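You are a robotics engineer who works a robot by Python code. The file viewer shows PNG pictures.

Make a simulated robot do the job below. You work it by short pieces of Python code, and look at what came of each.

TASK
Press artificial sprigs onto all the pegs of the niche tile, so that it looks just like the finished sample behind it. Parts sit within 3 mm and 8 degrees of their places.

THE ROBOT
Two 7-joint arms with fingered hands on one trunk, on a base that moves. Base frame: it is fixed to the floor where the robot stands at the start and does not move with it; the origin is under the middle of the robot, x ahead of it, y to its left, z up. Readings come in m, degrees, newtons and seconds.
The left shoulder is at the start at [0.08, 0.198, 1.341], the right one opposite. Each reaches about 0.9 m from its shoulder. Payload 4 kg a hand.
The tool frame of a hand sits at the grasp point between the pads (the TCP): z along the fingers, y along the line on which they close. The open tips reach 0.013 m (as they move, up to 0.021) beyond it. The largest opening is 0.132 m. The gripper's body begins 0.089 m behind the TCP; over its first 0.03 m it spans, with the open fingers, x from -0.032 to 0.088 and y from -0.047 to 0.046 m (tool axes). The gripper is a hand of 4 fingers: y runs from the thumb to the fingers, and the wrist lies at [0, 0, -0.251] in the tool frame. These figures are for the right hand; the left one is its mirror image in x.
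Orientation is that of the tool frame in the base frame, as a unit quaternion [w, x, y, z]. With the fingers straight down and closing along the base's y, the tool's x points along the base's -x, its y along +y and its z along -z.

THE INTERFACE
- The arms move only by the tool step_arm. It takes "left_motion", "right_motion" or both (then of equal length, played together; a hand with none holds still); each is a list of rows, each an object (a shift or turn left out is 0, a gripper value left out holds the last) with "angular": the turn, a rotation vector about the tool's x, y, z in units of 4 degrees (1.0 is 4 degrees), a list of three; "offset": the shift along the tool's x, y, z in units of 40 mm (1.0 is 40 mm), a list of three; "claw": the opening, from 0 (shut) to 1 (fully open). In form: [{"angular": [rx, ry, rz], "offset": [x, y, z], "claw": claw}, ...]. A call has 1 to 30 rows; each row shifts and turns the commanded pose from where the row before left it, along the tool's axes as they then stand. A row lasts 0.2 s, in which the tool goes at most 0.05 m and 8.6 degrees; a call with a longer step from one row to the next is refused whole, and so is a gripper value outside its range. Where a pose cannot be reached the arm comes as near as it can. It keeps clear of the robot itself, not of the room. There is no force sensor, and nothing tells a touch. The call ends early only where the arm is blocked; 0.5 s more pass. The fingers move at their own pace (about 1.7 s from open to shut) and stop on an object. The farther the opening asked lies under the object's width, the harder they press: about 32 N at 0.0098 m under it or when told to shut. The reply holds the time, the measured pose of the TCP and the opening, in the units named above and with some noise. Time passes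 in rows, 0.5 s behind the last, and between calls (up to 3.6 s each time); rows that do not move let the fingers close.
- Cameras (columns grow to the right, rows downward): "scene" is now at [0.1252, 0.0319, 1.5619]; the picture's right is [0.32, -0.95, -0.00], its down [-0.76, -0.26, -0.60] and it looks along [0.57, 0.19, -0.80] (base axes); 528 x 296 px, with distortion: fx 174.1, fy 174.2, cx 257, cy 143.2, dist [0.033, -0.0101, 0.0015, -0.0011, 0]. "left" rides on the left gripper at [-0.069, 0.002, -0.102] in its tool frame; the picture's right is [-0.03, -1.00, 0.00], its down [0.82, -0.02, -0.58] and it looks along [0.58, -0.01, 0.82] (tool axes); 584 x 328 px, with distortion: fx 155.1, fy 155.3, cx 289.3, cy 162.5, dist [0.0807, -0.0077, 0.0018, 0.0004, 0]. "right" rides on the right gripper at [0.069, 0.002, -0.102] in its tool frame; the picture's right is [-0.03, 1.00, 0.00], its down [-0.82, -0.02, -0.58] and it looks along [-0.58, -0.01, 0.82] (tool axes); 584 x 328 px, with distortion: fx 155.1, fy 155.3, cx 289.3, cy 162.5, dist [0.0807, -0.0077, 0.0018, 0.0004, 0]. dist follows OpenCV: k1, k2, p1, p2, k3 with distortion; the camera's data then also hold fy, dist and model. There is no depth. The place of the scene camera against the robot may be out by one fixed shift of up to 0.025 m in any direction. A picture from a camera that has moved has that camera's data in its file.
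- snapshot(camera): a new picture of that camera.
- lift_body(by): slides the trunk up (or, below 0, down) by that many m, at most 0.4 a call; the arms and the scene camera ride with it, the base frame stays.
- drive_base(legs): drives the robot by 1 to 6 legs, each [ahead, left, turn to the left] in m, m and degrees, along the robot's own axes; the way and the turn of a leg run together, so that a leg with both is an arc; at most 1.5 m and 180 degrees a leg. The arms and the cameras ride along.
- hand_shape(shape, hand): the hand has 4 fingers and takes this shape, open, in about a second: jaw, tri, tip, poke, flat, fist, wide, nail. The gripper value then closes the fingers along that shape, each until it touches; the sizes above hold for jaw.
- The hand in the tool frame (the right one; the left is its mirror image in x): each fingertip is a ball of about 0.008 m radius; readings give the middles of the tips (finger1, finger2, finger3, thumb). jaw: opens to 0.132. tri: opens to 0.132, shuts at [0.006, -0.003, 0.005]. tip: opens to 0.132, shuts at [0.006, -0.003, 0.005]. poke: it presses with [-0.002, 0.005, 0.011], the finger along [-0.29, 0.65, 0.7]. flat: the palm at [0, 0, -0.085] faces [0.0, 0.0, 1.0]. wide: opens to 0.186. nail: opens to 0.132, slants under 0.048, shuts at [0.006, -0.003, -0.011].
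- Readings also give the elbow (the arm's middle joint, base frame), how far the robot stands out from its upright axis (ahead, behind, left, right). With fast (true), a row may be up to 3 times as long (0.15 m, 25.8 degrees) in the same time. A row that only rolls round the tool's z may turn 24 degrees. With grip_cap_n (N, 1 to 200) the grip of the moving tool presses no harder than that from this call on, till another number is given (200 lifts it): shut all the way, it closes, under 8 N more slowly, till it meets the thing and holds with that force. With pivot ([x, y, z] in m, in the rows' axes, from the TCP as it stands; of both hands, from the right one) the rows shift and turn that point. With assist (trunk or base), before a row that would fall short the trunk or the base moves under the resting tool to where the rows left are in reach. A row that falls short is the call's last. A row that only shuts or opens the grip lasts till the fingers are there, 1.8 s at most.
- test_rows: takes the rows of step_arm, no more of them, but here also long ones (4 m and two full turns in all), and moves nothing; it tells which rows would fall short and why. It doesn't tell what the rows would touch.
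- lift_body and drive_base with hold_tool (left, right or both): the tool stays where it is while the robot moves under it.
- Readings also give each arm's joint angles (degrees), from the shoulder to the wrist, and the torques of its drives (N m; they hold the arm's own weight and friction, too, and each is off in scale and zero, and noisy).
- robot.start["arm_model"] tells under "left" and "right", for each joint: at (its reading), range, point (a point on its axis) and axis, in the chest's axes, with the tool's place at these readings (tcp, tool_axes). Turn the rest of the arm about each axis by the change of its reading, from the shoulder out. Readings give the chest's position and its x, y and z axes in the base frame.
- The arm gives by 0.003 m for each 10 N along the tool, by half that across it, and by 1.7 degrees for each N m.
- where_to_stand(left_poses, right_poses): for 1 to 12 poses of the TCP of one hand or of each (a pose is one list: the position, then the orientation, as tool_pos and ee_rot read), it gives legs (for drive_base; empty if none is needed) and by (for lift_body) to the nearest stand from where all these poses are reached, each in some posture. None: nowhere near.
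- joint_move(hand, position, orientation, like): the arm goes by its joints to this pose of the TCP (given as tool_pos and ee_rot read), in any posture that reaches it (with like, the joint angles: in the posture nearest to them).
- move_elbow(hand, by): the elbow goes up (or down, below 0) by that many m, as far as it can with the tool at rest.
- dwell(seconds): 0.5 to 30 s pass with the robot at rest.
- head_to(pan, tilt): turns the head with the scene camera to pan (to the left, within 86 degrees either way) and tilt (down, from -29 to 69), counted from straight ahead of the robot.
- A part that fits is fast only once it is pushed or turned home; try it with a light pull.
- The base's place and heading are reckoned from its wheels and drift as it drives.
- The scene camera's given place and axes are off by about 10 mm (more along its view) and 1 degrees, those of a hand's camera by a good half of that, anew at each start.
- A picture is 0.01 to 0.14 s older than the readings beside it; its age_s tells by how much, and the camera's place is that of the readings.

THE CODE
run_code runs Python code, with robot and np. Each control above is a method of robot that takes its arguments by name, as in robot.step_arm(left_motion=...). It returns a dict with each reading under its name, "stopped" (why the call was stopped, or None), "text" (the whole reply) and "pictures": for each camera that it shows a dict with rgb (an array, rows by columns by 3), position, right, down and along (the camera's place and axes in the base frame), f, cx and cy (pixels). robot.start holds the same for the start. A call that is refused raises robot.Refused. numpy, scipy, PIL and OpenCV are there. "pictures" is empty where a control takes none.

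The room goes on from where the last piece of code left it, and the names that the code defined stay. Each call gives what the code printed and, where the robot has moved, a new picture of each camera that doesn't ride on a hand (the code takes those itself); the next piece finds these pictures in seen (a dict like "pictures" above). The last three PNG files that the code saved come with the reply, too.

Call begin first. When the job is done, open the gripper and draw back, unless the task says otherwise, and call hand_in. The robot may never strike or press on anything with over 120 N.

Request:
begin()

```text
The code runs in /workdir/runs/start0.
time: 0.0
left_tool_pos: [0.3412, 0.1849, 0.9876]
left_ee_rot: [-0.001, 0.0, 1.0, 0.0]
left_gripper_width: 0.1318
left_shape: jaw
left_fingertips: [[-0.0178, 0.0741, 0.0044], [0.0189, 0.0736, 0.005], [0.0183, -0.0742, 0.0053], [-0.0178, -0.0746, 0.0047]]
left_joint angles: [-2.7, -62.6, 94.4, 83.8, 113.6, 155.3, -153.6]
left_joint torques: [0.57, 2.53, 10.88, 6.44, 0.03, 0.13, 0.05]
left_elbow: [0.0518, 0.1975, 1.1385]
right_tool_pos: [0.4495, -0.0973, 0.9864]
right_ee_rot: [-0.001, 0.0, 1.0, 0.0]
right_gripper_width: 0.132
right_shape: jaw
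right_fingertips: [[0.0179, 0.0744, 0.0046], [-0.0183, 0.0735, 0.005], [-0.0184, -0.0743, 0.0052], [0.0176, -0.0748, 0.0052]]
right_joint angles: [-15.3, -23.2, 80.9, 60.4, 105.8, 163.9, 31.1]
right_joint torques: [0.03, 8.68, 12.2, 5.52, -0.07, 0.02, -0.04]
right_elbow: [0.1744, -0.1756, 1.1259]
trunk travel left (down, up): [-0.75, 0.09]
robot x, y, heading: [-0.0028, -0.0033, -0.4]
stands out: [0.509, 0.275, 0.275, 0.281]
chest position: [0.0005, -0.0, 1.3404]
chest axes: [[1.0, 0.0, -0.0012], [0.0, 1.0, -0.0002], [0.0012, 0.0002, 1.0]]
head pan, tilt: [18.7, 52.8]
at 0 s; pictures: scene
```

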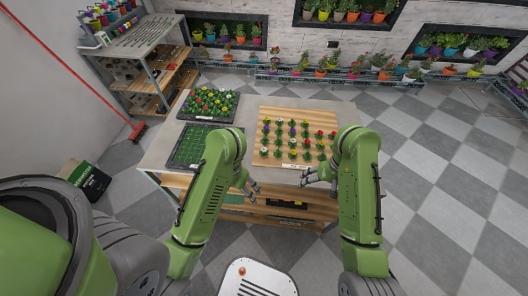

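```python
import numpy as np, cv2, json
from PIL import Image
print({k:(v if k not in('pictures',) else None) for k,v in robot.start.items()})
def save(p,name,scale=2):
    im=Image.fromarray(p['rgb']); im=im.resize((im.width*scale,im.height*scale),Image.LANCZOS); im.save(name)
r=robot.snapshot(camera='scene'); print(r['text']); 
p=r['pictures']['scene']; print({k:v for k,v in p.items() if k!='rgb'})
save(p,'s.png',3)
for c in ['left','right']:
    r=robot.snapshot(camera=c); p=r['pictures'][c]; print({k:v for k,v in p.items() if k!='rgb'}); save(p,c+'.png',2)
```

```text
{'stopped': None, 'text': 'time: 0.0\nleft_tool_pos: [0.3412, 0.1849, 0.9876]\nleft_ee_rot: [-0.001, 0.0, 1.0, 0.0]\nleft_gripper_width: 0.1318\nleft_shape: jaw\nleft_fingertips: [[-0.0178, 0.0741, 0.0044], [0.0189, 0.0736, 0.005], [0.0183, -0.0742, 0.0053], [-0.0178, -0.0746, 0.0047]]\nleft_joint angles: [-2.7, -62.6, 94.4, 83.8, 113.6, 155.3, -153.6]\nleft_joint torques: [0.57, 2.53, 10.88, 6.44, 0.03, 0.13, 0.05]\nleft_elbow: [0.0518, 0.1975, 1.1385]\nright_tool_pos: [0.4495, -0.0973, 0.9864]\nright_ee_rot: [-0.001, 0.0, 1.0, 0.0]\nright_gripper_width: 0.132\nright_shape: jaw\nright_fingertips: [[0.0179, 0.0744, 0.0046], [-0.0183, 0.0735, 0.005], [-0.0184, -0.0743, 0.0052], [0.0176, -0.0748, 0.0052]]\nright_joint angles: [-15.3, -23.2, 80.9, 60.4, 105.8, 163.9, 31.1]\nright_joint torques: [0.03, 8.68, 12.2, 5.52, -0.07, 0.02, -0.04]\nright_elbow: [0.1744, -0.1756, 1.1259]\ntrunk travel left (down, up): [-0.75, 0.09]\nrobot x, y, heading: [-0.0028, -0.0033, -0.4]\nstands out: [0.509, 0.275, 0.275, 0.281]\nchest position: [0.0005, -0.0, 1.3404]\nchest axes: [[1.0, 0.0, -0.0012], [0.0, 1.0, -0.0002], [0.0012, 0.0002, 1.0]]\nhead pan, tilt: [18.7, 52.8]', 'time': 0.0, 'left_tool_pos': [0.3412, 0.1849, 0.9876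], 'left_ee_rot': [-0.001, 0.0, 1.0, 0.0], 'left_gripper_width': 0.1318, 'left_shape': 'jaw', 'left_fingertips': [[-0.0178, 0.0741, 0.0044], [0.0189, 0.0736, 0.005], [0.0183, -0.0742, 0.0053], [-0.0178, -0.0746, 0.0047]], 'left_joint angles': [-2.7, -62.6, 94.4, 83.8, 113.6, 155.3, -153.6], 'left_joint torques': [0.57, 2.53, 10.88, 6.44, 0.03, 0.13, 0.05], 'left_elbow': [0.0518, 0.1975, 1.1385], 'right_tool_pos': [0.4495, -0.0973, 0.9864], 'right_ee_rot': [-0.001, 0.0, 1.0, 0.0], 'right_gripper_width': 0.132, 'right_shape': 'jaw', 'right_fingertips': [[0.0179, 0.0744, 0.0046], [-0.0183, 0.0735, 0.005], [-0.0184, -0.0743, 0.0052], [0.0176, -0.0748, 0.0052]], 'right_joint angles': [-15.3, -23.2, 80.9, 60.4, 105.8, 163.9, 31.1], 'right_joint torques': [0.03, 8.68, 12.2, 5.52, -0.07, 0.02, -0.04], 'right_elbow': [0.1744, -0.1756, 1.1259], 'trunk travel left (down, up)': [-0.75, 0.09], 'robot x, y, heading': [-0.0028, -0.0033, -0.4], 'stands out': [0.509, 0.275, 0.275, 0.281], 'chest position': [0.0005, -0.0, 1.3404], 'chest axes': [[1.0, 0.0, -0.0012], [0.0, 1.0, -0.0002], [0.0012, 0.0002, 1.0]], 'head pan, tilt': [18.7, 52.8], 'pictures': None, 'arm_model': {'left': {'at': [-2.74, -62.59, 94.39, 83.76, 113.63, 155.32, -153.64], 'range': [[-107.0, 107.0], [-66.0, 124.0], [-26.0, 95.0], [2.0, 147.0], [-164.0, 164.0], [-164.0, 164.0], [-172.0, 172.0]], 'point': [[0.0783, 0.1972, 0.1003], [0.0784, 0.1972, 0.0003], [-0.0704, 0.2044, -0.0772], [0.0487, 0.1987, -0.2008], [0.1522, 0.1938, -0.1911], [0.3391, 0.1848, -0.1014], [0.3392, 0.1848, -0.1714]], 'axis': [[-0.0012, -0.0002, 1.0], [-0.0477, -0.9989, -0.0003], [-0.0477, -0.9989, -0.0003], [-0.0477, -0.9989, -0.0003], [-0.9006, 0.0432, -0.4324], [-0.7766, 0.3844, 0.4992], [-0.0014, -0.0002, 1.0]], 'slides': [False, False, False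, False, False, False, False], 'tcp': [0.3394, 0.1849, -0.3527], 'tool_axes': [[-1.0, 0.0, -0.0014], [0.0, 1.0, 0.0002], [0.0014, 0.0002, -1.0]]}, 'right': {'at': [-15.27, -23.23, 80.91, 60.38, 105.83, 163.86, 31.1], 'range': [[-107.0, 107.0], [-66.0, 124.0], [-26.0, 95.0], [2.0, 147.0], [-164.0, 164.0], [-164.0, 164.0], [-172.0, 172.0]], 'point': [[0.0783, -0.1978, 0.1002], [0.0784, -0.1978, 0.0002], [0.0147, -0.2152, -0.1542], [0.1703, -0.1728, -0.2134], [0.2697, -0.1456, -0.1991], [0.4462, -0.0974, -0.1013], [0.4463, -0.0974, -0.1713]], 'axis': [[0.0012, 0.0002, -1.0], [0.2634, -0.9647, 0.0001], [0.2634, -0.9647, 0.0001], [0.2634, -0.9647, 0.0001], [0.8507, 0.2324, 0.4714], [0.7422, 0.4474, -0.499], [0.0015, 0.0003, -1.0]], 'slides': [False, False, False, False, False, False, False], 'tcp': [0.4466, -0.0973, -0.3526], 'tool_axes': [[-1.0, 0.0001, -0.0015], [0.0001, 1.0, 0.0003], [0.0015, 0.0003, -1.0]]}}}
taken
{'position': array([0.1252, 0.0319, 1.5619]), 'right': array([ 3.200e-01, -9.474e-01, -2.000e-04]), 'down': array([-0.7551, -0.255 , -0.6039]), 'along': array([ 0.5721,  0.1934, -0.797 ]), 'f': 174.1, 'cx': 257.0, 'cy': 143.2, 'fy': 174.2, 'dist': array([ 0.033 , -0.0101,  0.0015, -0.0011,  0.    ]), 'model': 'radial', 'age_s': 0.038}
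{'position': array([0.4111, 0.1864, 1.0872]), 'right': array([ 2.550e-02, -9.997e-01, -8.000e-04]), 'down': array([-0.8146, -0.0212,  0.5797]), 'along': array([-0.5795, -0.0141, -0.8149]), 'f': 155.1, 'cx': 289.3, 'cy': 162.5, 'fy': 155.3, 'dist': array([ 0.0807, -0.0077,  0.0018,  0.0004,  0.    ]), 'model': 'radial', 'age_s': 0.044}
{'position': array([ 0.3803, -0.0954,  1.0888]), 'right': array([ 2.530e-02,  9.997e-01, -1.000e-04]), 'down': array([ 0.8167, -0.0206,  0.5768]), 'along': array([ 0.5766, -0.0148, -0.8169]), 'f': 155.1, 'cx': 289.3, 'cy': 162.5, 'fy': 155.3, 'dist': array([ 0.0807, -0.0077,  0.0018,  0.0004,  0.    ]), 'model': 'radial', 'age_s': 0.032}
at 0 s; pictures: s.png, left.png, right.png
```

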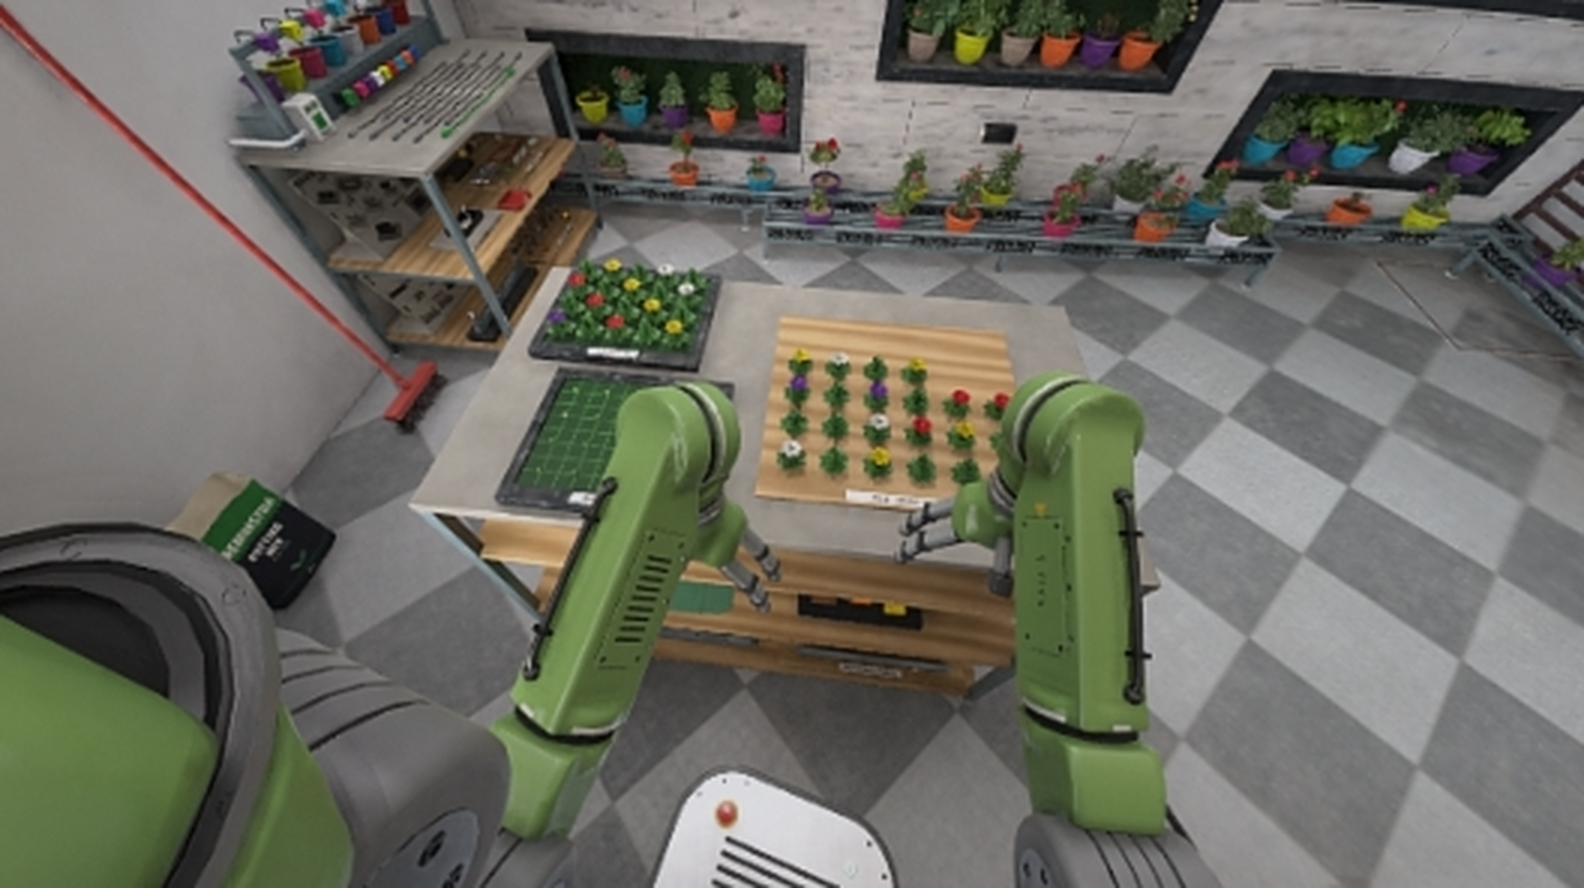

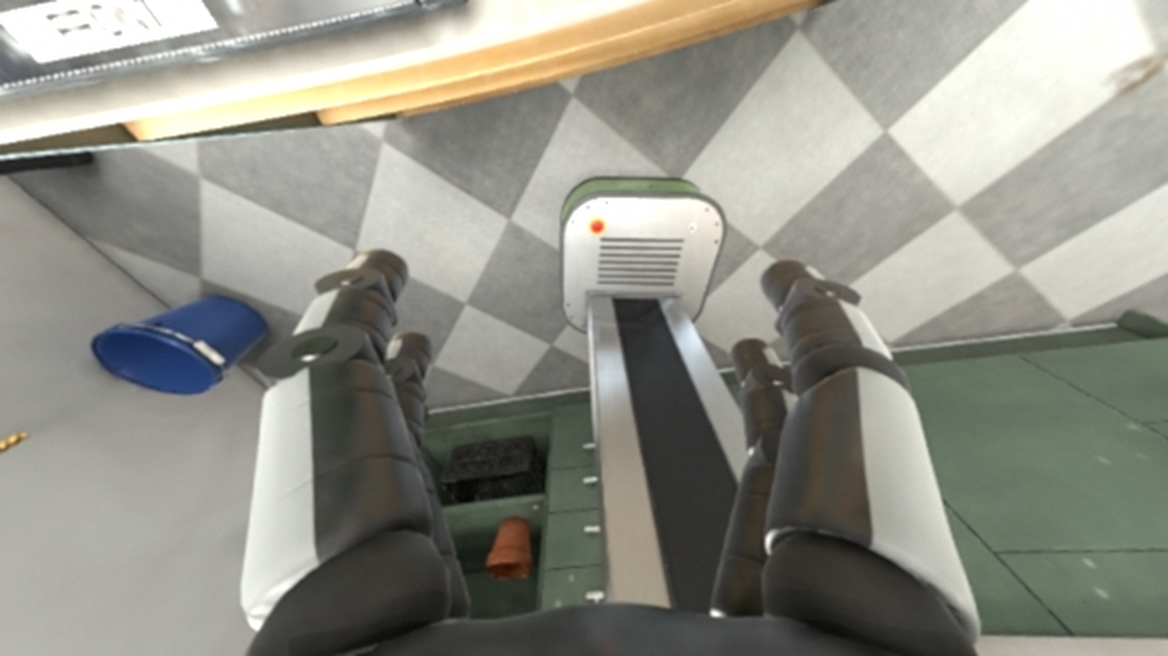

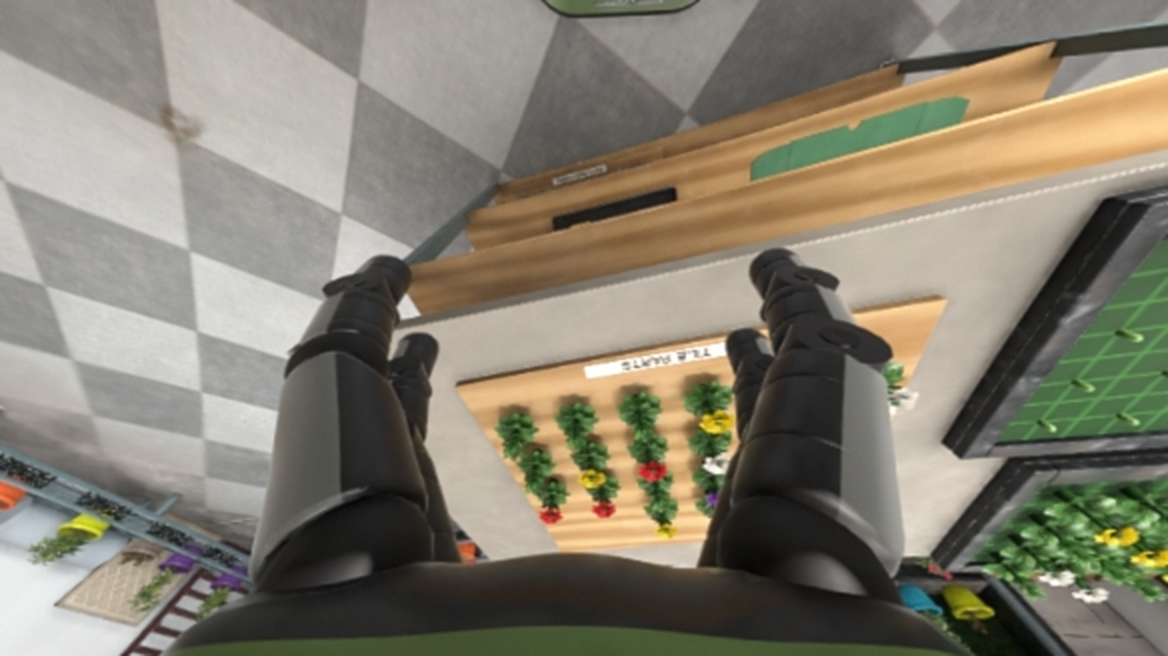

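```python
from scipy.spatial.transform import Rotation as Rot
def q2R(q): return Rot.from_quat([q[1],q[2],q[3],q[0]]).as_matrix()
def R2q(R):
    q=Rot.from_matrix(R).as_quat(); return [float(q[3]),float(q[0]),float(q[1]),float(q[2])]
def KD(p): return np.array([[p['f'],0,p['cx']],[0,p.get('fy',p['f']),p['cy']],[0,0,1.]]),np.array(p['dist'],float)
def camR(p):
    M=np.array([p['right'],p['down'],p['along']]).T
    U,_,Vt=np.linalg.svd(M); return U@Vt
def ray(p,uv):
    K,D=KD(p); uv=np.array(uv,float).reshape(-1,1,2)
    n=cv2.undistortPointsIter(uv,K,D,None,None,(cv2.TERM_CRITERIA_COUNT|cv2.TERM_CRITERIA_EPS,100,1e-10)).reshape(-1,2)
    d=np.c_[n,np.ones(len(n))]@camR(p).T
    return d/np.linalg.norm(d,axis=1,keepdims=True)
def onz(p,uv,z):
    d=ray(p,uv); o=np.array(p['position']); t=(z-o[2])/d[:,2]; return o+d*t[:,None]
def proj(p,X):
    X=np.array(X,float).reshape(-1,3); c=(X-np.array(p['position']))@camR(p)
    x=c[:,0]/c[:,2]; y=c[:,1]/c[:,2]; k1,k2,p1,p2,k3=p['dist']; r2=x*x+y*y
    rad=1+k1*r2+k2*r2**2+k3*r2**3
    xd=x*rad+2*p1*x*y+p2*(r2+2*x*x); yd=y*rad+p1*(r2+2*y*y)+2*p2*x*y
    return np.c_[p['f']*xd+p['cx'],p.get('fy',p['f'])*yd+p['cy']]
def tri(obs):
    A=np.zeros((3,3));b=np.zeros(3)
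    for p,uv in obs:
        d=ray(p,uv)[0];M=np.eye(3)-np.outer(d,d);A+=M;b+=M@np.array(p['position'])
    X=np.linalg.solve(A,b)
    return X,[np.round(proj(p,X)[0]-uv,1) for p,uv in obs]
def snap(c): return robot.snapshot(camera=c)['pictures'][c]
S0=snap('scene');R0=snap('right')
s=lambda u,v:((u+.5)/3-.5,(v+.5)/3-.5)
h=lambda u,v:((u+.5)/2-.5,(v+.5)/2-.5)
print(tri([(S0,s(757,495)),(R0,h(946,298))]))
print(tri([(S0,s(846,497)),(R0,h(724,350))]))
print(tri([(S0,s(698,369)),(R0,h(1010,460))]))
for z in [0.8,0.85]:
  print(z)
  for n,uv in dict(tFL=(412,505),tFR=(1158,585),tBR=(1063,307),tBL=(552,268),tileFL=(497,503),tileBL=(559,371),tileBR=(733,383),sFL=(528,355),sFR=(698,369),sBR=(721,277),bFL=(757,495),bBL=(781,318),bBR=(1005,332)).items():
    print(n,np.round(onz(S0,s(*uv),z)[0],3))
```

```text
(array([0.5125068 , 0.18444798, 0.86044254]), [array([ 0.6, -1.6]), array([ 1.2, -5.2])])
(array([0.5728508 , 0.0489885 , 0.83919106]), [array([ 1.9, -2.5]), array([ 2.9, -7. ])])
(array([0.73240946, 0.37921537, 0.85525133]), [array([ 0.7, -0.9]), array([ 1.2, -2.6])])
0.8
tFL [0.341 0.724 0.8  ]
tFR [ 0.585 -0.415  0.8  ]
tBR [ 1.203 -0.282  0.8  ]
tBL [0.964 0.865 0.8  ]
tileFL [0.387 0.597 0.8  ]
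tileBL [0.678 0.666 0.8  ]
tileBR [0.759 0.327 0.8  ]
sFL [0.697 0.75  0.8  ]
sFR [0.772 0.407 0.8  ]
sBR [1.062 0.475 0.8  ]
bFL [0.536 0.197 0.8  ]
bBL [0.971 0.297 0.8  ]
bBR [ 1.079 -0.168  0.8  ]
0.85
tFL [0.327 0.679 0.85 ]
tFR [ 0.554 -0.386  0.85 ]
tBR [ 1.132 -0.262  0.85 ]
tBL [0.909 0.811 0.85 ]
tileFL [0.37 0.56 0.85]
tileBL [0.642 0.624 0.85 ]
tileBR [0.717 0.308 0.85 ]
sFL [0.659 0.703 0.85 ]
sFR [0.729 0.383 0.85 ]
sBR [1.001 0.446 0.85 ]
bFL [0.509 0.186 0.85 ]
bBL [0.915 0.279 0.85 ]
bBR [ 1.017 -0.155  0.85 ]
at 0 s; pictures: none, as the robot has not moved
```

```python
import time
def Rz(a): return Rot.from_euler('z',a,degrees=True).as_matrix()
DOWN=np.array([[-1,0,0],[0,1,0],[0,0,-1.]])
def T(u,v,z,a=12): return Rz(a)@np.array([u,v,z])
for hand in ['right','left']:
  for yaw in [0,90,180,-90]:
    poses=[]
    for u,v in [(0.6,0.04),(0.82,0.04),(0.6,-0.33),(0.78,-0.33),(0.53,0.42),(0.72,0.42),(0.53,0.2),(0.72,0.2)]:
        poses.append([float(x) for x in T(u,v,0.87)]+R2q(Rz(12+yaw)@DOWN))
    r=robot.where_to_stand(**{hand+'_poses':poses}); print(hand,yaw,r['text'])
```

```text
right 0 legs: None
by: None
right 90 legs: None
by: None
right 180 legs: None
by: None
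right -90 legs: None
by: None
left 0 legs: None
by: None
left 90 legs: None
by: None
left 180 legs: None
by: None
left -90 legs: None
by: None
at 0 s; pictures: scene
```

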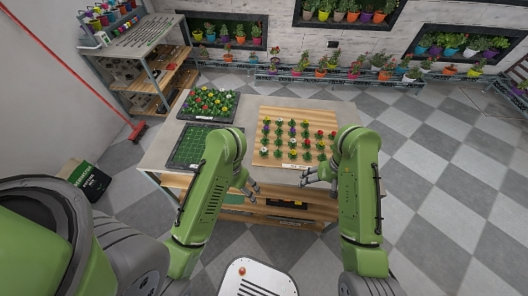

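```python
print(robot.snapshot(camera='left').keys())
ST=robot.dwell(seconds=0.5)
def upd(r):
    global ST
    ST=r
    if r.get('stopped'): print('STOPPED:',r['stopped'])
    return r
def pose(hand,r=None):
    r=r or ST
    return np.array(r[hand+'_tool_pos']),q2R(r[hand+'_ee_rot'])
def mkrows(p0,R0,p1,R1,step=0.04,ang=7.5,n=None):
    rv=Rot.from_matrix(R0.T@R1).as_rotvec(); d=np.array(p1)-p0
    if n is None: n=int(max(1,np.ceil(np.linalg.norm(d)/step),np.ceil(np.degrees(np.linalg.norm(rv))/ang)))
    rows=[];R=R0.copy()
    for i in range(n):
        rows.append({'offset':[float(x) for x in R.T@d/n/0.04],'angular':[float(x) for x in np.degrees(rv)/n/4]})
        R=R@Rot.from_rotvec(rv/n).as_matrix()
    return rows
def run_rows(hand,rows,**kw):
    for i in range(0,len(rows),30):
        r=upd(robot.step_arm(**{hand+'_motion':rows[i:i+30]},**kw))
        if r.get('stopped'): break
    return r
def move(hand,p1,R1=None,step=0.04,ang=7.5,claw=None,verbose=True,**kw):
    p0,R0=pose(hand)
    if R1 is None: R1=R0
    rows=mkrows(p0,R0,p1,R1,step,ang)
    if claw is not None: rows[0]['claw']=float(claw)
    r=run_rows(hand,rows,**kw)
    p,R=pose(hand)
    if verbose: print(hand,'at',np.round(p,4),'err mm',np.round((p-np.array(p1))*1000,1),'deg',np.round(np.degrees(Rot.from_matrix(R@R1.T).as_rotvec()),2))
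    return r
p,R=pose('left'); r=move('left',p+[0,0.05,0.07]); print(r['text']); print(r['pictures'].keys())
p,R=pose('right'); move('right',p+[-0.08,-0.1,0.07])
r=upd(robot.drive_base(legs=[[0,0,12.4]])); print(r['text'])
```

```text
dict_keys(['stopped', 'text', 'taken', 'pictures'])
left at [0.3409 0.1955 1.0028] err mm [ -0.5 -39.3 -55.2] deg [ 0.   -0.57  0.  ]
time: 1.6
left_tool_pos: [0.3409, 0.1955, 1.0028]
left_ee_rot: [0.004, 0.0, 1.0, 0.0]
left_gripper_width: 0.1318
left_shape: jaw
left_fingertips: [[-0.0178, 0.0741, 0.0044], [0.0189, 0.0736, 0.005], [0.0183, -0.0742, 0.0053], [-0.0178, -0.0746, 0.0047]]
left_joint angles: [-0.5, -62.8, 95.5, 85.4, 107.1, 162.4, -162.4]
left_joint torques: [0.34, 2.29, 10.62, 6.55, 0.06, 0.06, 0.09]
left_elbow: [0.0534, 0.1982, 1.1405]
left hand out of reach, approached as far as the arm can: row 1 (row 1: joint 3, 6 at its end (1 is at the shoulder); short by 0.011 m and 0.0 degrees)
right_tool_pos: [0.4496, -0.0974, 0.9868]
right_ee_rot: [-0.001, 0.0, 1.0, 0.0]
right_gripper_width: 0.132
right_shape: jaw
right_fingertips: [[0.0179, 0.0744, 0.0046], [-0.0183, 0.0735, 0.005], [-0.0184, -0.0743, 0.0052], [0.0176, -0.0748, 0.0052]]
right_joint angles: [-15.3, -23.2, 81.1, 60.1, 105.7, 164.0, 31.0]
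right_joint torques: [-0.1, 8.37, 12.37, 5.61, -0.04, -0.01, -0.05]
right_elbow: [0.1696, -0.173, 1.1259]
left joints allow a turn about the tool's z of: [10.0, -330.0]
trunk travel left (down, up): [-0.75, 0.09]
robot x, y, heading: [-0.0028, -0.0033, -0.4]
stands out: [0.509, 0.275, 0.279, 0.281]
chest position: [0.0005, -0.0, 1.3404]
chest axes: [[1.0, 0.0, -0.0012], [0.0, 1.0, -0.0002], [0.0012, 0.0002, 1.0]]
head pan, tilt: [18.7, 52.8]
dict_keys([])
right at [ 0.422  -0.1314  1.0079] err mm [ 52.4  66.  -48.9] deg [0. 0. 0.]
time: 3.9
left_tool_pos: [0.2922, 0.2631, 1.0022]
left_ee_rot: [0.004, -0.106, 0.994, 0.001]
left_gripper_width: 0.1318
left_shape: jaw
left_fingertips: [[-0.0178, 0.0741, 0.0044], [0.0189, 0.0736, 0.005], [0.0183, -0.0742, 0.0053], [-0.0178, -0.0746, 0.0047]]
left_joint angles: [-0.4, -62.8, 95.6, 85.3, 107.1, 162.4, -162.4]
left_joint torques: [0.26, 2.23, 11.13, 6.09, -0.05, 0.11, 0.06]
left_elbow: [0.0118, 0.2024, 1.1418]
right_tool_pos: [0.4394, -0.0407, 1.0083]
right_ee_rot: [0.001, -0.106, 0.994, 0.001]
right_gripper_width: 0.132
right_shape: jaw
right_fingertips: [[0.0179, 0.0744, 0.0046], [-0.0183, 0.0735, 0.005], [-0.0184, -0.0743, 0.0052], [0.0176, -0.0748, 0.0052]]
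right_joint angles: [-11.0, -36.9, 94.4, 61.0, 105.0, 164.8, 26.0]
right_joint torques: [0.43, 7.28, 12.69, 5.45, 0.04, 0.03, -0.03]
right_elbow: [0.1741, -0.1574, 1.1461]
trunk travel left (down, up): [-0.75, 0.09]
robot x, y, heading: [0.0024, 0.0005, 12.3]
stands out: [0.479, 0.275, 0.279, 0.28]
chest position: [0.0015, -0.0001, 1.3412]
chest axes: [[0.9774, 0.2113, -0.001], [-0.2113, 0.9774, 0.0005], [0.0011, -0.0003, 1.0]]
head pan, tilt: [18.7, 52.8]
at 4 s; pictures: scene
```

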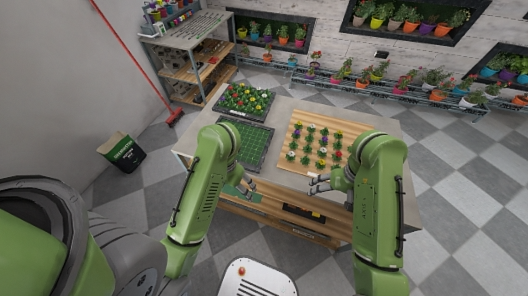

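```python
from scipy.optimize import least_squares
AM=robot.start['arm_model']
def fk(hand,q,full=False):
    m=AM[hand]; R=np.eye(3); t=np.zeros(3); pts=[]
    for i in range(7):
        a=np.array(m['axis'][i]);a=a/np.linalg.norm(a);c=np.array(m['point'][i])
        pts.append(R@c+t)
        Ri=Rot.from_rotvec(a*np.radians(q[i]-m['at'][i])).as_matrix()
        t=R@(c-Ri@c)+t; R=R@Ri
    p=R@np.array(m['tcp'])+t; Rt=R@np.array(m['tool_axes']).T
    return (p,Rt,pts) if full else (p,Rt)
def chest(r=None):
    r=r or ST
    return np.array(r['chest position']),np.array(r['chest axes']).T
for hand in ['left','right']:
    p,R=fk(hand,ST[hand+'_joint angles']); c,C=chest()
    print(c+C@p,pose(hand)[0]); print(np.round(C@R,3),np.round(pose(hand)[1],3))
def ik(hand,p,R,q0,margin=2):
    # p,R in chest frame
    rg=np.array(AM[hand]['range']);lo=rg[:,0]+margin;hi=rg[:,1]-margin
    q0=np.clip(np.array(q0,float),lo+.01,hi-.01)
    def f(q):
        pp,RR=fk(hand,q); return np.r_[(pp-p)*1000,Rot.from_matrix(RR@R.T).as_rotvec()*200,(q-q0)*0.002]
    s=least_squares(f,q0,bounds=(lo,hi),max_nfev=60)
    return s.x,np.linalg.norm(s.fun[:6])
print(fk('right',[0]*7,True))
# reach of the wrist with the tool straight down: radial distance vs height
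for dz in [-0.25,-0.3,-0.35,-0.4,-0.45,-0.5,-0.55,-0.6]:
    ok=[]
    q=ST['right_joint angles']
    for rr in np.arange(0.2,0.7,0.025):
        q1,e=ik('right',np.array([0.078+rr,-0.198,dz]),DOWN,q)
        if e<1: ok.append(round(rr,3)); q=q1
    print(dz,ok[:1],ok[-1:],np.round(q))
```

```text
[0.29068568 0.26308579 1.00370026] [0.2922 0.2631 1.0022]
[[-0.977 -0.212  0.007]
 [-0.212  0.977  0.004]
 [-0.007  0.002 -1.   ]] [[-0.977 -0.211  0.008]
 [-0.211  0.978  0.003]
 [-0.008  0.001 -1.   ]]
[ 0.43837519 -0.0398584   1.0097874 ] [ 0.4394 -0.0407  1.0083]
[[-0.978 -0.211  0.004]
 [-0.211  0.978  0.003]
 [-0.004  0.002 -1.   ]] [[-0.978 -0.211  0.002]
 [-0.211  0.978  0.002]
 [-0.002  0.002 -1.   ]]
(array([ 0.07953946, -0.19760769, -0.89209626]), array([[-2.89493831e-05,  9.99999310e-01,  1.21661041e-03],
       [ 1.00000111e+00,  2.82631401e-05,  1.94227410e-04],
       [ 1.94162326e-04,  1.21646456e-03, -1.00000041e+00]]), [array([ 0.0783, -0.1978,  0.1002]), array([ 0.07839544, -0.19779403,  0.0002    ]), array([ 0.07861236, -0.19774831, -0.16772785]), array([ 0.11480657, -0.1977856 , -0.33566753]), array([ 0.07894834, -0.19770844, -0.43333468]), array([ 0.07920351, -0.19764358, -0.64079615]), array([ 0.07927328, -0.19761486, -0.71079618])])
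-0.25 [np.float64(0.475)] [np.float64(0.625)] [  0.  64.  21.  21. 129. 135.  39.]
-0.3 [np.float64(0.425)] [np.float64(0.625)] [  0.  61.  17.  24. 134. 129.  44.]
-0.35 [np.float64(0.25)] [np.float64(0.625)] [  0.  61.  11.  25. 139. 120.  49.]
-0.4 [np.float64(0.2)] [np.float64(0.625)] [  0.  65.   0.  23. 145. 108.  55.]
-0.45 [np.float64(0.2)] [np.float64(0.6)] [  0.  51.  12.  25. 146. 106.  56.]
-0.5 [np.float64(0.2)] [np.float64(0.575)] [  0.  42.  17.  25. 149. 101.  59.]
-0.55 [np.float64(0.2)] [np.float64(0.575)] [  0.  62. -12.  19. 157.  82.  67.]
-0.6 [np.float64(0.2)] [np.float64(0.525)] [  0.  34.  16.  22. 155.  85.  65.]
at 4 s; pictures: none, as the robot has not moved
```

```python
upd(robot.lift_body(by=0.07))
upd(robot.drive_base(legs=[[0.10,0.15,0]]))
r=upd(robot.head_to(pan=0,tilt=55)); print(r['text'])
S1=snap('scene'); save(S1,'s.png',3)
R1=snap('right'); 
def savef(p,name,scale=2):
    im=Image.fromarray(p['rgb'][::-1,::-1]); im=im.resize((im.width*scale,im.height*scale),Image.LANCZOS); im.save(name)
savef(R1,'right.png',3)
```

```text
time: 8.7
left_tool_pos: [0.353, 0.4313, 1.0713]
left_ee_rot: [0.003, -0.108, 0.994, 0.001]
left_gripper_width: 0.1318
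left_shape: jaw
left_fingertips: [[-0.0178, 0.0741, 0.0044], [0.0189, 0.0736, 0.005], [0.0183, -0.0742, 0.0053], [-0.0178, -0.0746, 0.0047]]
left_joint angles: [-0.5, -63.1, 96.2, 85.0, 106.9, 162.6, -162.6]
left_joint torques: [0.57, 2.38, 10.83, 6.39, 0.03, 0.12, 0.07]
left_elbow: [0.07, 0.37, 1.2114]
right_tool_pos: [0.5032, 0.1296, 1.0792]
right_ee_rot: [0.003, -0.108, 0.994, 0.002]
right_gripper_width: 0.132
right_shape: jaw
right_fingertips: [[0.0179, 0.0744, 0.0046], [-0.0183, 0.0735, 0.005], [-0.0184, -0.0743, 0.0052], [0.0176, -0.0748, 0.0052]]
right_joint angles: [-11.0, -37.1, 94.9, 60.8, 104.9, 164.9, 25.9]
right_joint torques: [-0.36, 6.6, 12.36, 5.63, -0.06, 0.01, -0.03]
right_elbow: [0.238, 0.0112, 1.2153]
trunk travel left (down, up): [-0.818, 0.022]
robot x, y, heading: [0.0654, 0.1687, 12.5]
stands out: [0.479, 0.275, 0.279, 0.279]
chest position: [0.0636, 0.1671, 1.4086]
chest axes: [[0.9767, 0.2146, -0.001], [-0.2146, 0.9767, -0.0002], [0.001, 0.0004, 1.0]]
head pan, tilt: [0.1, 54.9]
at 9 s; pictures: scene, s.png, right.png
```

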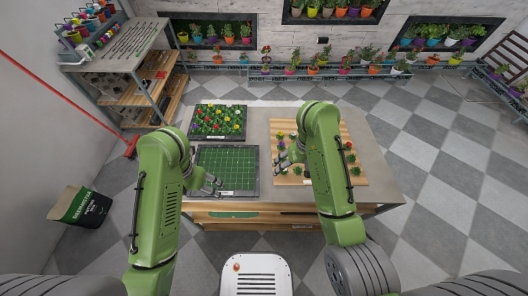

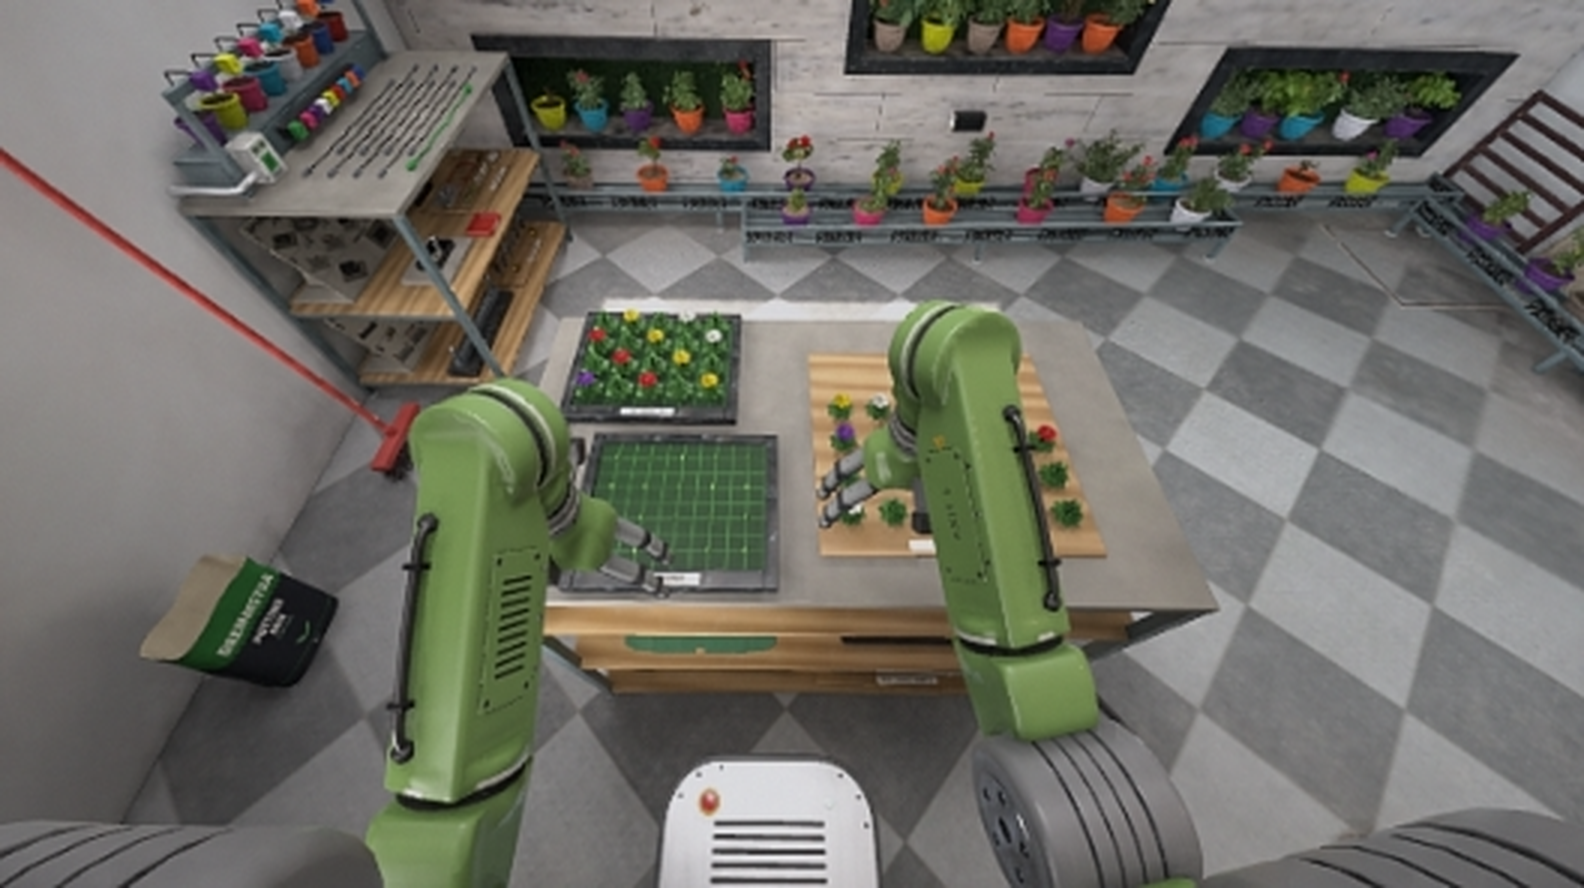

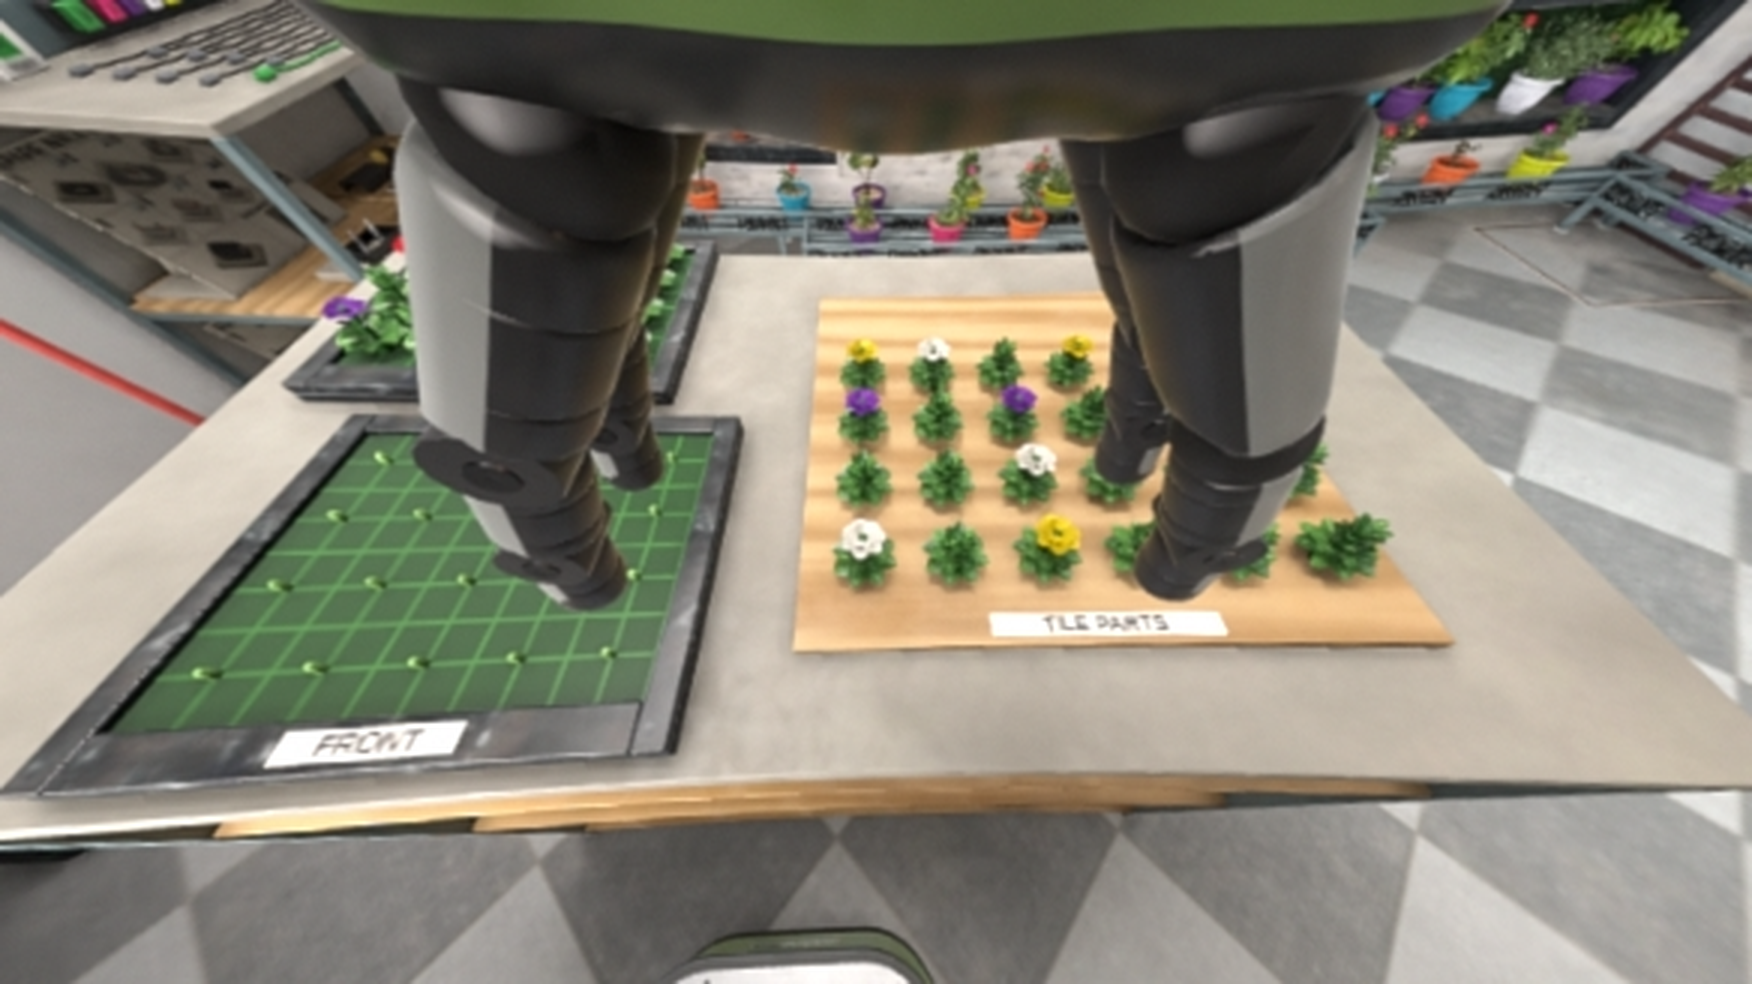

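```python
TA=12.0
def T(u,v,z): return Rz(TA)@np.array([u,v,z])
def Ti(X): return np.array(X)@Rz(TA)
def Ry(a): return Rot.from_euler('y',a,degrees=True).as_matrix()
def Rx(a): return Rot.from_euler('x',a,degrees=True).as_matrix()
def ori(yaw=0,pitch=0,roll=0):
    # pitch>0: fingers lean forward (away from the robot)
    return Rz(TA+yaw)@Ry(-pitch)@Rx(roll)@DOWN
f3=lambda u,v:(583-((u+.5)/3-.5),327-((v+.5)/3-.5))
for n,a,b in [('boardFL',(821,555),(793,650)),('boardFR',(1105,555),(1452,643)),('tileFR',(777,588),(672,750)),('tileBR',(777,436),(741,419))]:
    X,e=tri([(S1,s(*a)),(R1,f3(*b))]); print(n,np.round(Ti(X),3),e)
    X,e=tri([(R0,h(946,298)),(R1,f3(793,650))])
print(Ti(X),e)
X,e=tri([(R0,h(456,383)),(R1,f3(1452,643))]);print(Ti(X),e)
move('right',T(0.53,-0.03,0.95),ori())
R2=snap('right'); savef(R2,'right.png',3)
```

```text
boardFL [0.543 0.079 0.851] [array([-0.7, -2.4]), array([-1.2, -5.5])]
boardFR [ 0.56  -0.384  0.82 ] [array([ 0.1, -1.8]), array([-0.3, -4.2])]
tileFR [0.49  0.148 0.845] [array([-0.8, -1.8]), array([-1.3, -4.8])]
tileBR [0.737 0.142 0.887] [array([ 0.7, -1. ]), array([ 1.3, -2.1])]
[0.55376187 0.08211197 0.85485815] [array([ 0.3, -0.3]), array([-0.2,  0.3])]
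[ 0.55925953 -0.35740357  0.84874097] [array([ 0. , -0.1]), array([-0.1,  0. ])]
right at [0.5243 0.0817 0.9493] err mm [-0.4  0.9 -0.7] deg [ 0.1   0.13 -0.18]
at 10 s; pictures: scene, right.png
```

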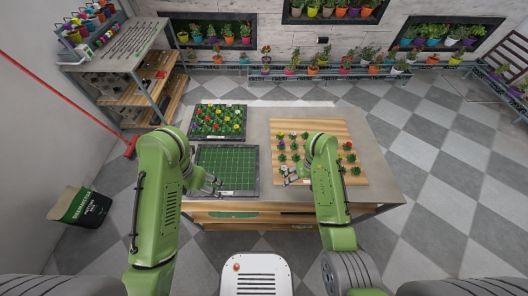

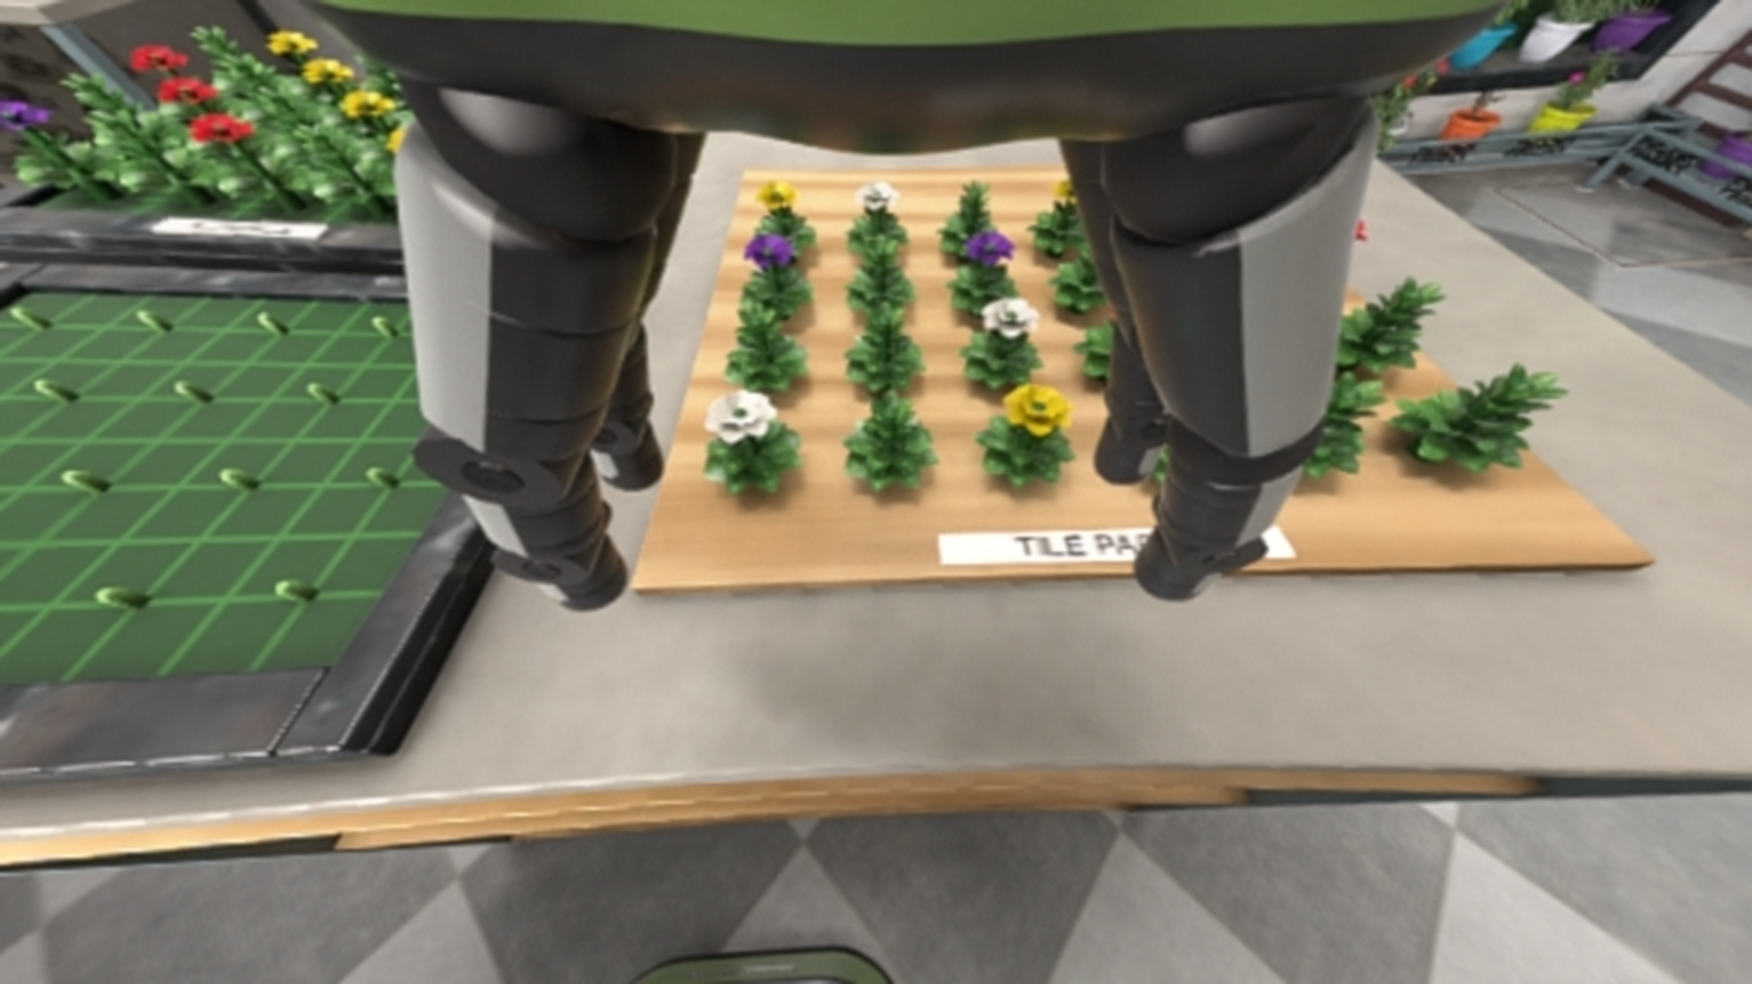

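```python
for n,a,b in [('boardFL',(793,650),(635,590)),('boardFR',(1452,643),(1653,563)),('white',(863,538),(740,413)),('yellow',(1057,533),(1039,408)),('white2',(1036,458),(1012,316)),('purple',(861,399),(770,248)),('gtop',(955,530),(889,400)),('pegtop',(605,652),(285,587)),('pegbase',(614,654),(308,594)),('tileFR',(672,750),(397,752))]:
    X,e=tri([(R1,f3(*a)),(R2,f3(*b))]); print(n,np.round(Ti(X),4),e)
def chk(hand,p,R,q0=None):
    c,C=chest(); q,e=ik(hand,C.T@(np.array(p)-c),C.T@R,q0 if q0 is not None else ST[hand+'_joint angles']); 
    return np.round(q),round(e,1)
for pit in [30,45,60,75]:
    print(pit,chk('right',T(0.60,-0.03,0.95),ori(0,pit)))
p0,R0_=pose('right')
print(robot.test_rows(right_motion=mkrows(p0,R0_,T(0.58,-0.03,0.95),ori(0,60)))['text'])
```

```text
boardFL [0.5562 0.0843 0.8448] [array([ 0. , -0.1]), array([-0.1,  0.1])]
boardFR [ 0.5552 -0.3465  0.8584] [array([-0.5, -0.5]), array([1. , 0.6])]
white [0.6163 0.0325 0.8984] [array([-0.2,  0.2]), array([ 0.4, -0.4])]
yellow [ 0.6195 -0.1052  0.8949] [array([-0.5,  0. ]), array([ 0.8, -0.1])]
white2 [ 0.6869 -0.1041  0.897 ] [array([-0.5,  0.1]), array([ 0.7, -0.2])]
purple [0.7578 0.0343 0.8973] [array([-0.5,  0.3]), array([ 0.7, -0.4])]
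gtop [ 0.6216 -0.0341  0.8992] [array([-1. ,  0.5]), array([ 1.4, -0.8])]
pegtop [0.5515 0.1995 0.8706] [array([-0. ,  0.1]), array([ 0.1, -0.1])]
pegbase [0.5514 0.1968 0.8647] [array([ 0.1, -0.2]), array([-0.2,  0.3])]
tileFR [0.4976 0.155  0.8393] [array([ 0.2, -0.7]), array([-0.5,  1.1])]
30 (array([ -3., -33.,  51.,  88., 151.,  91.,  66.]), np.float64(0.0))
45 (array([ -4., -41.,  45.,  95., 159.,  64.,  78.]), np.float64(0.0))
60 (array([ -4., -61.,  69.,  72., 162.,  24.,  98.]), np.float64(0.0))
75 (array([ -5., -34.,  15., 100., 137.,   9., 129.]), np.float64(0.0))
every row is in reach
right fingertips at the last pose, as now bent (base frame): [[0.553, 0.16, 0.932], [0.57, 0.164, 0.963], [0.602, 0.019, 0.964], [0.584, 0.015, 0.933]]
at 10 s; pictures: scene
```

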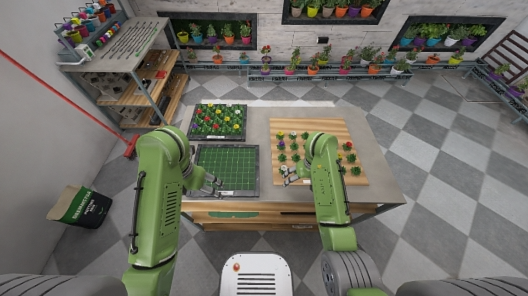

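```python
move('right',T(0.57,-0.035,0.95),ori(0,52))
print(ST['right_joint angles'])
move('right',T(0.572,-0.035,0.895),ori(0,52))
R3=snap('right'); savef(R3,'right.png',3)
def crop(p,X,half=40,scale=8,flip=True,name=None):
    uv=proj(p,X)[0]; u,v=int(round(uv[0])),int(round(uv[1]))
    im=Image.fromarray(p['rgb']).crop((u-half,v-half,u+half,v+half)).resize((2*half*scale,2*half*scale),Image.BICUBIC)
    if flip: im=im.rotate(180)
    if name: im.save(name)
    return im
im=Image.fromarray(R3['rgb'][::-1,::-1]).crop((200,110,400,220)).resize((1600,880),Image.BICUBIC); im.save('c.png')
```

```text
right at [0.5646 0.0834 0.9507] err mm [-0.2 -0.9  0.7] deg [-0.55 -0.05 -0.13]
[-3.5, -43.0, 31.3, 107.2, 161.7, 51.0, 82.2]
right at [0.5661 0.0849 0.8942] err mm [-0.7  0.2 -0.8] deg [0.   0.11 0.02]
at 14 s; pictures: scene, right.png, c.png
```

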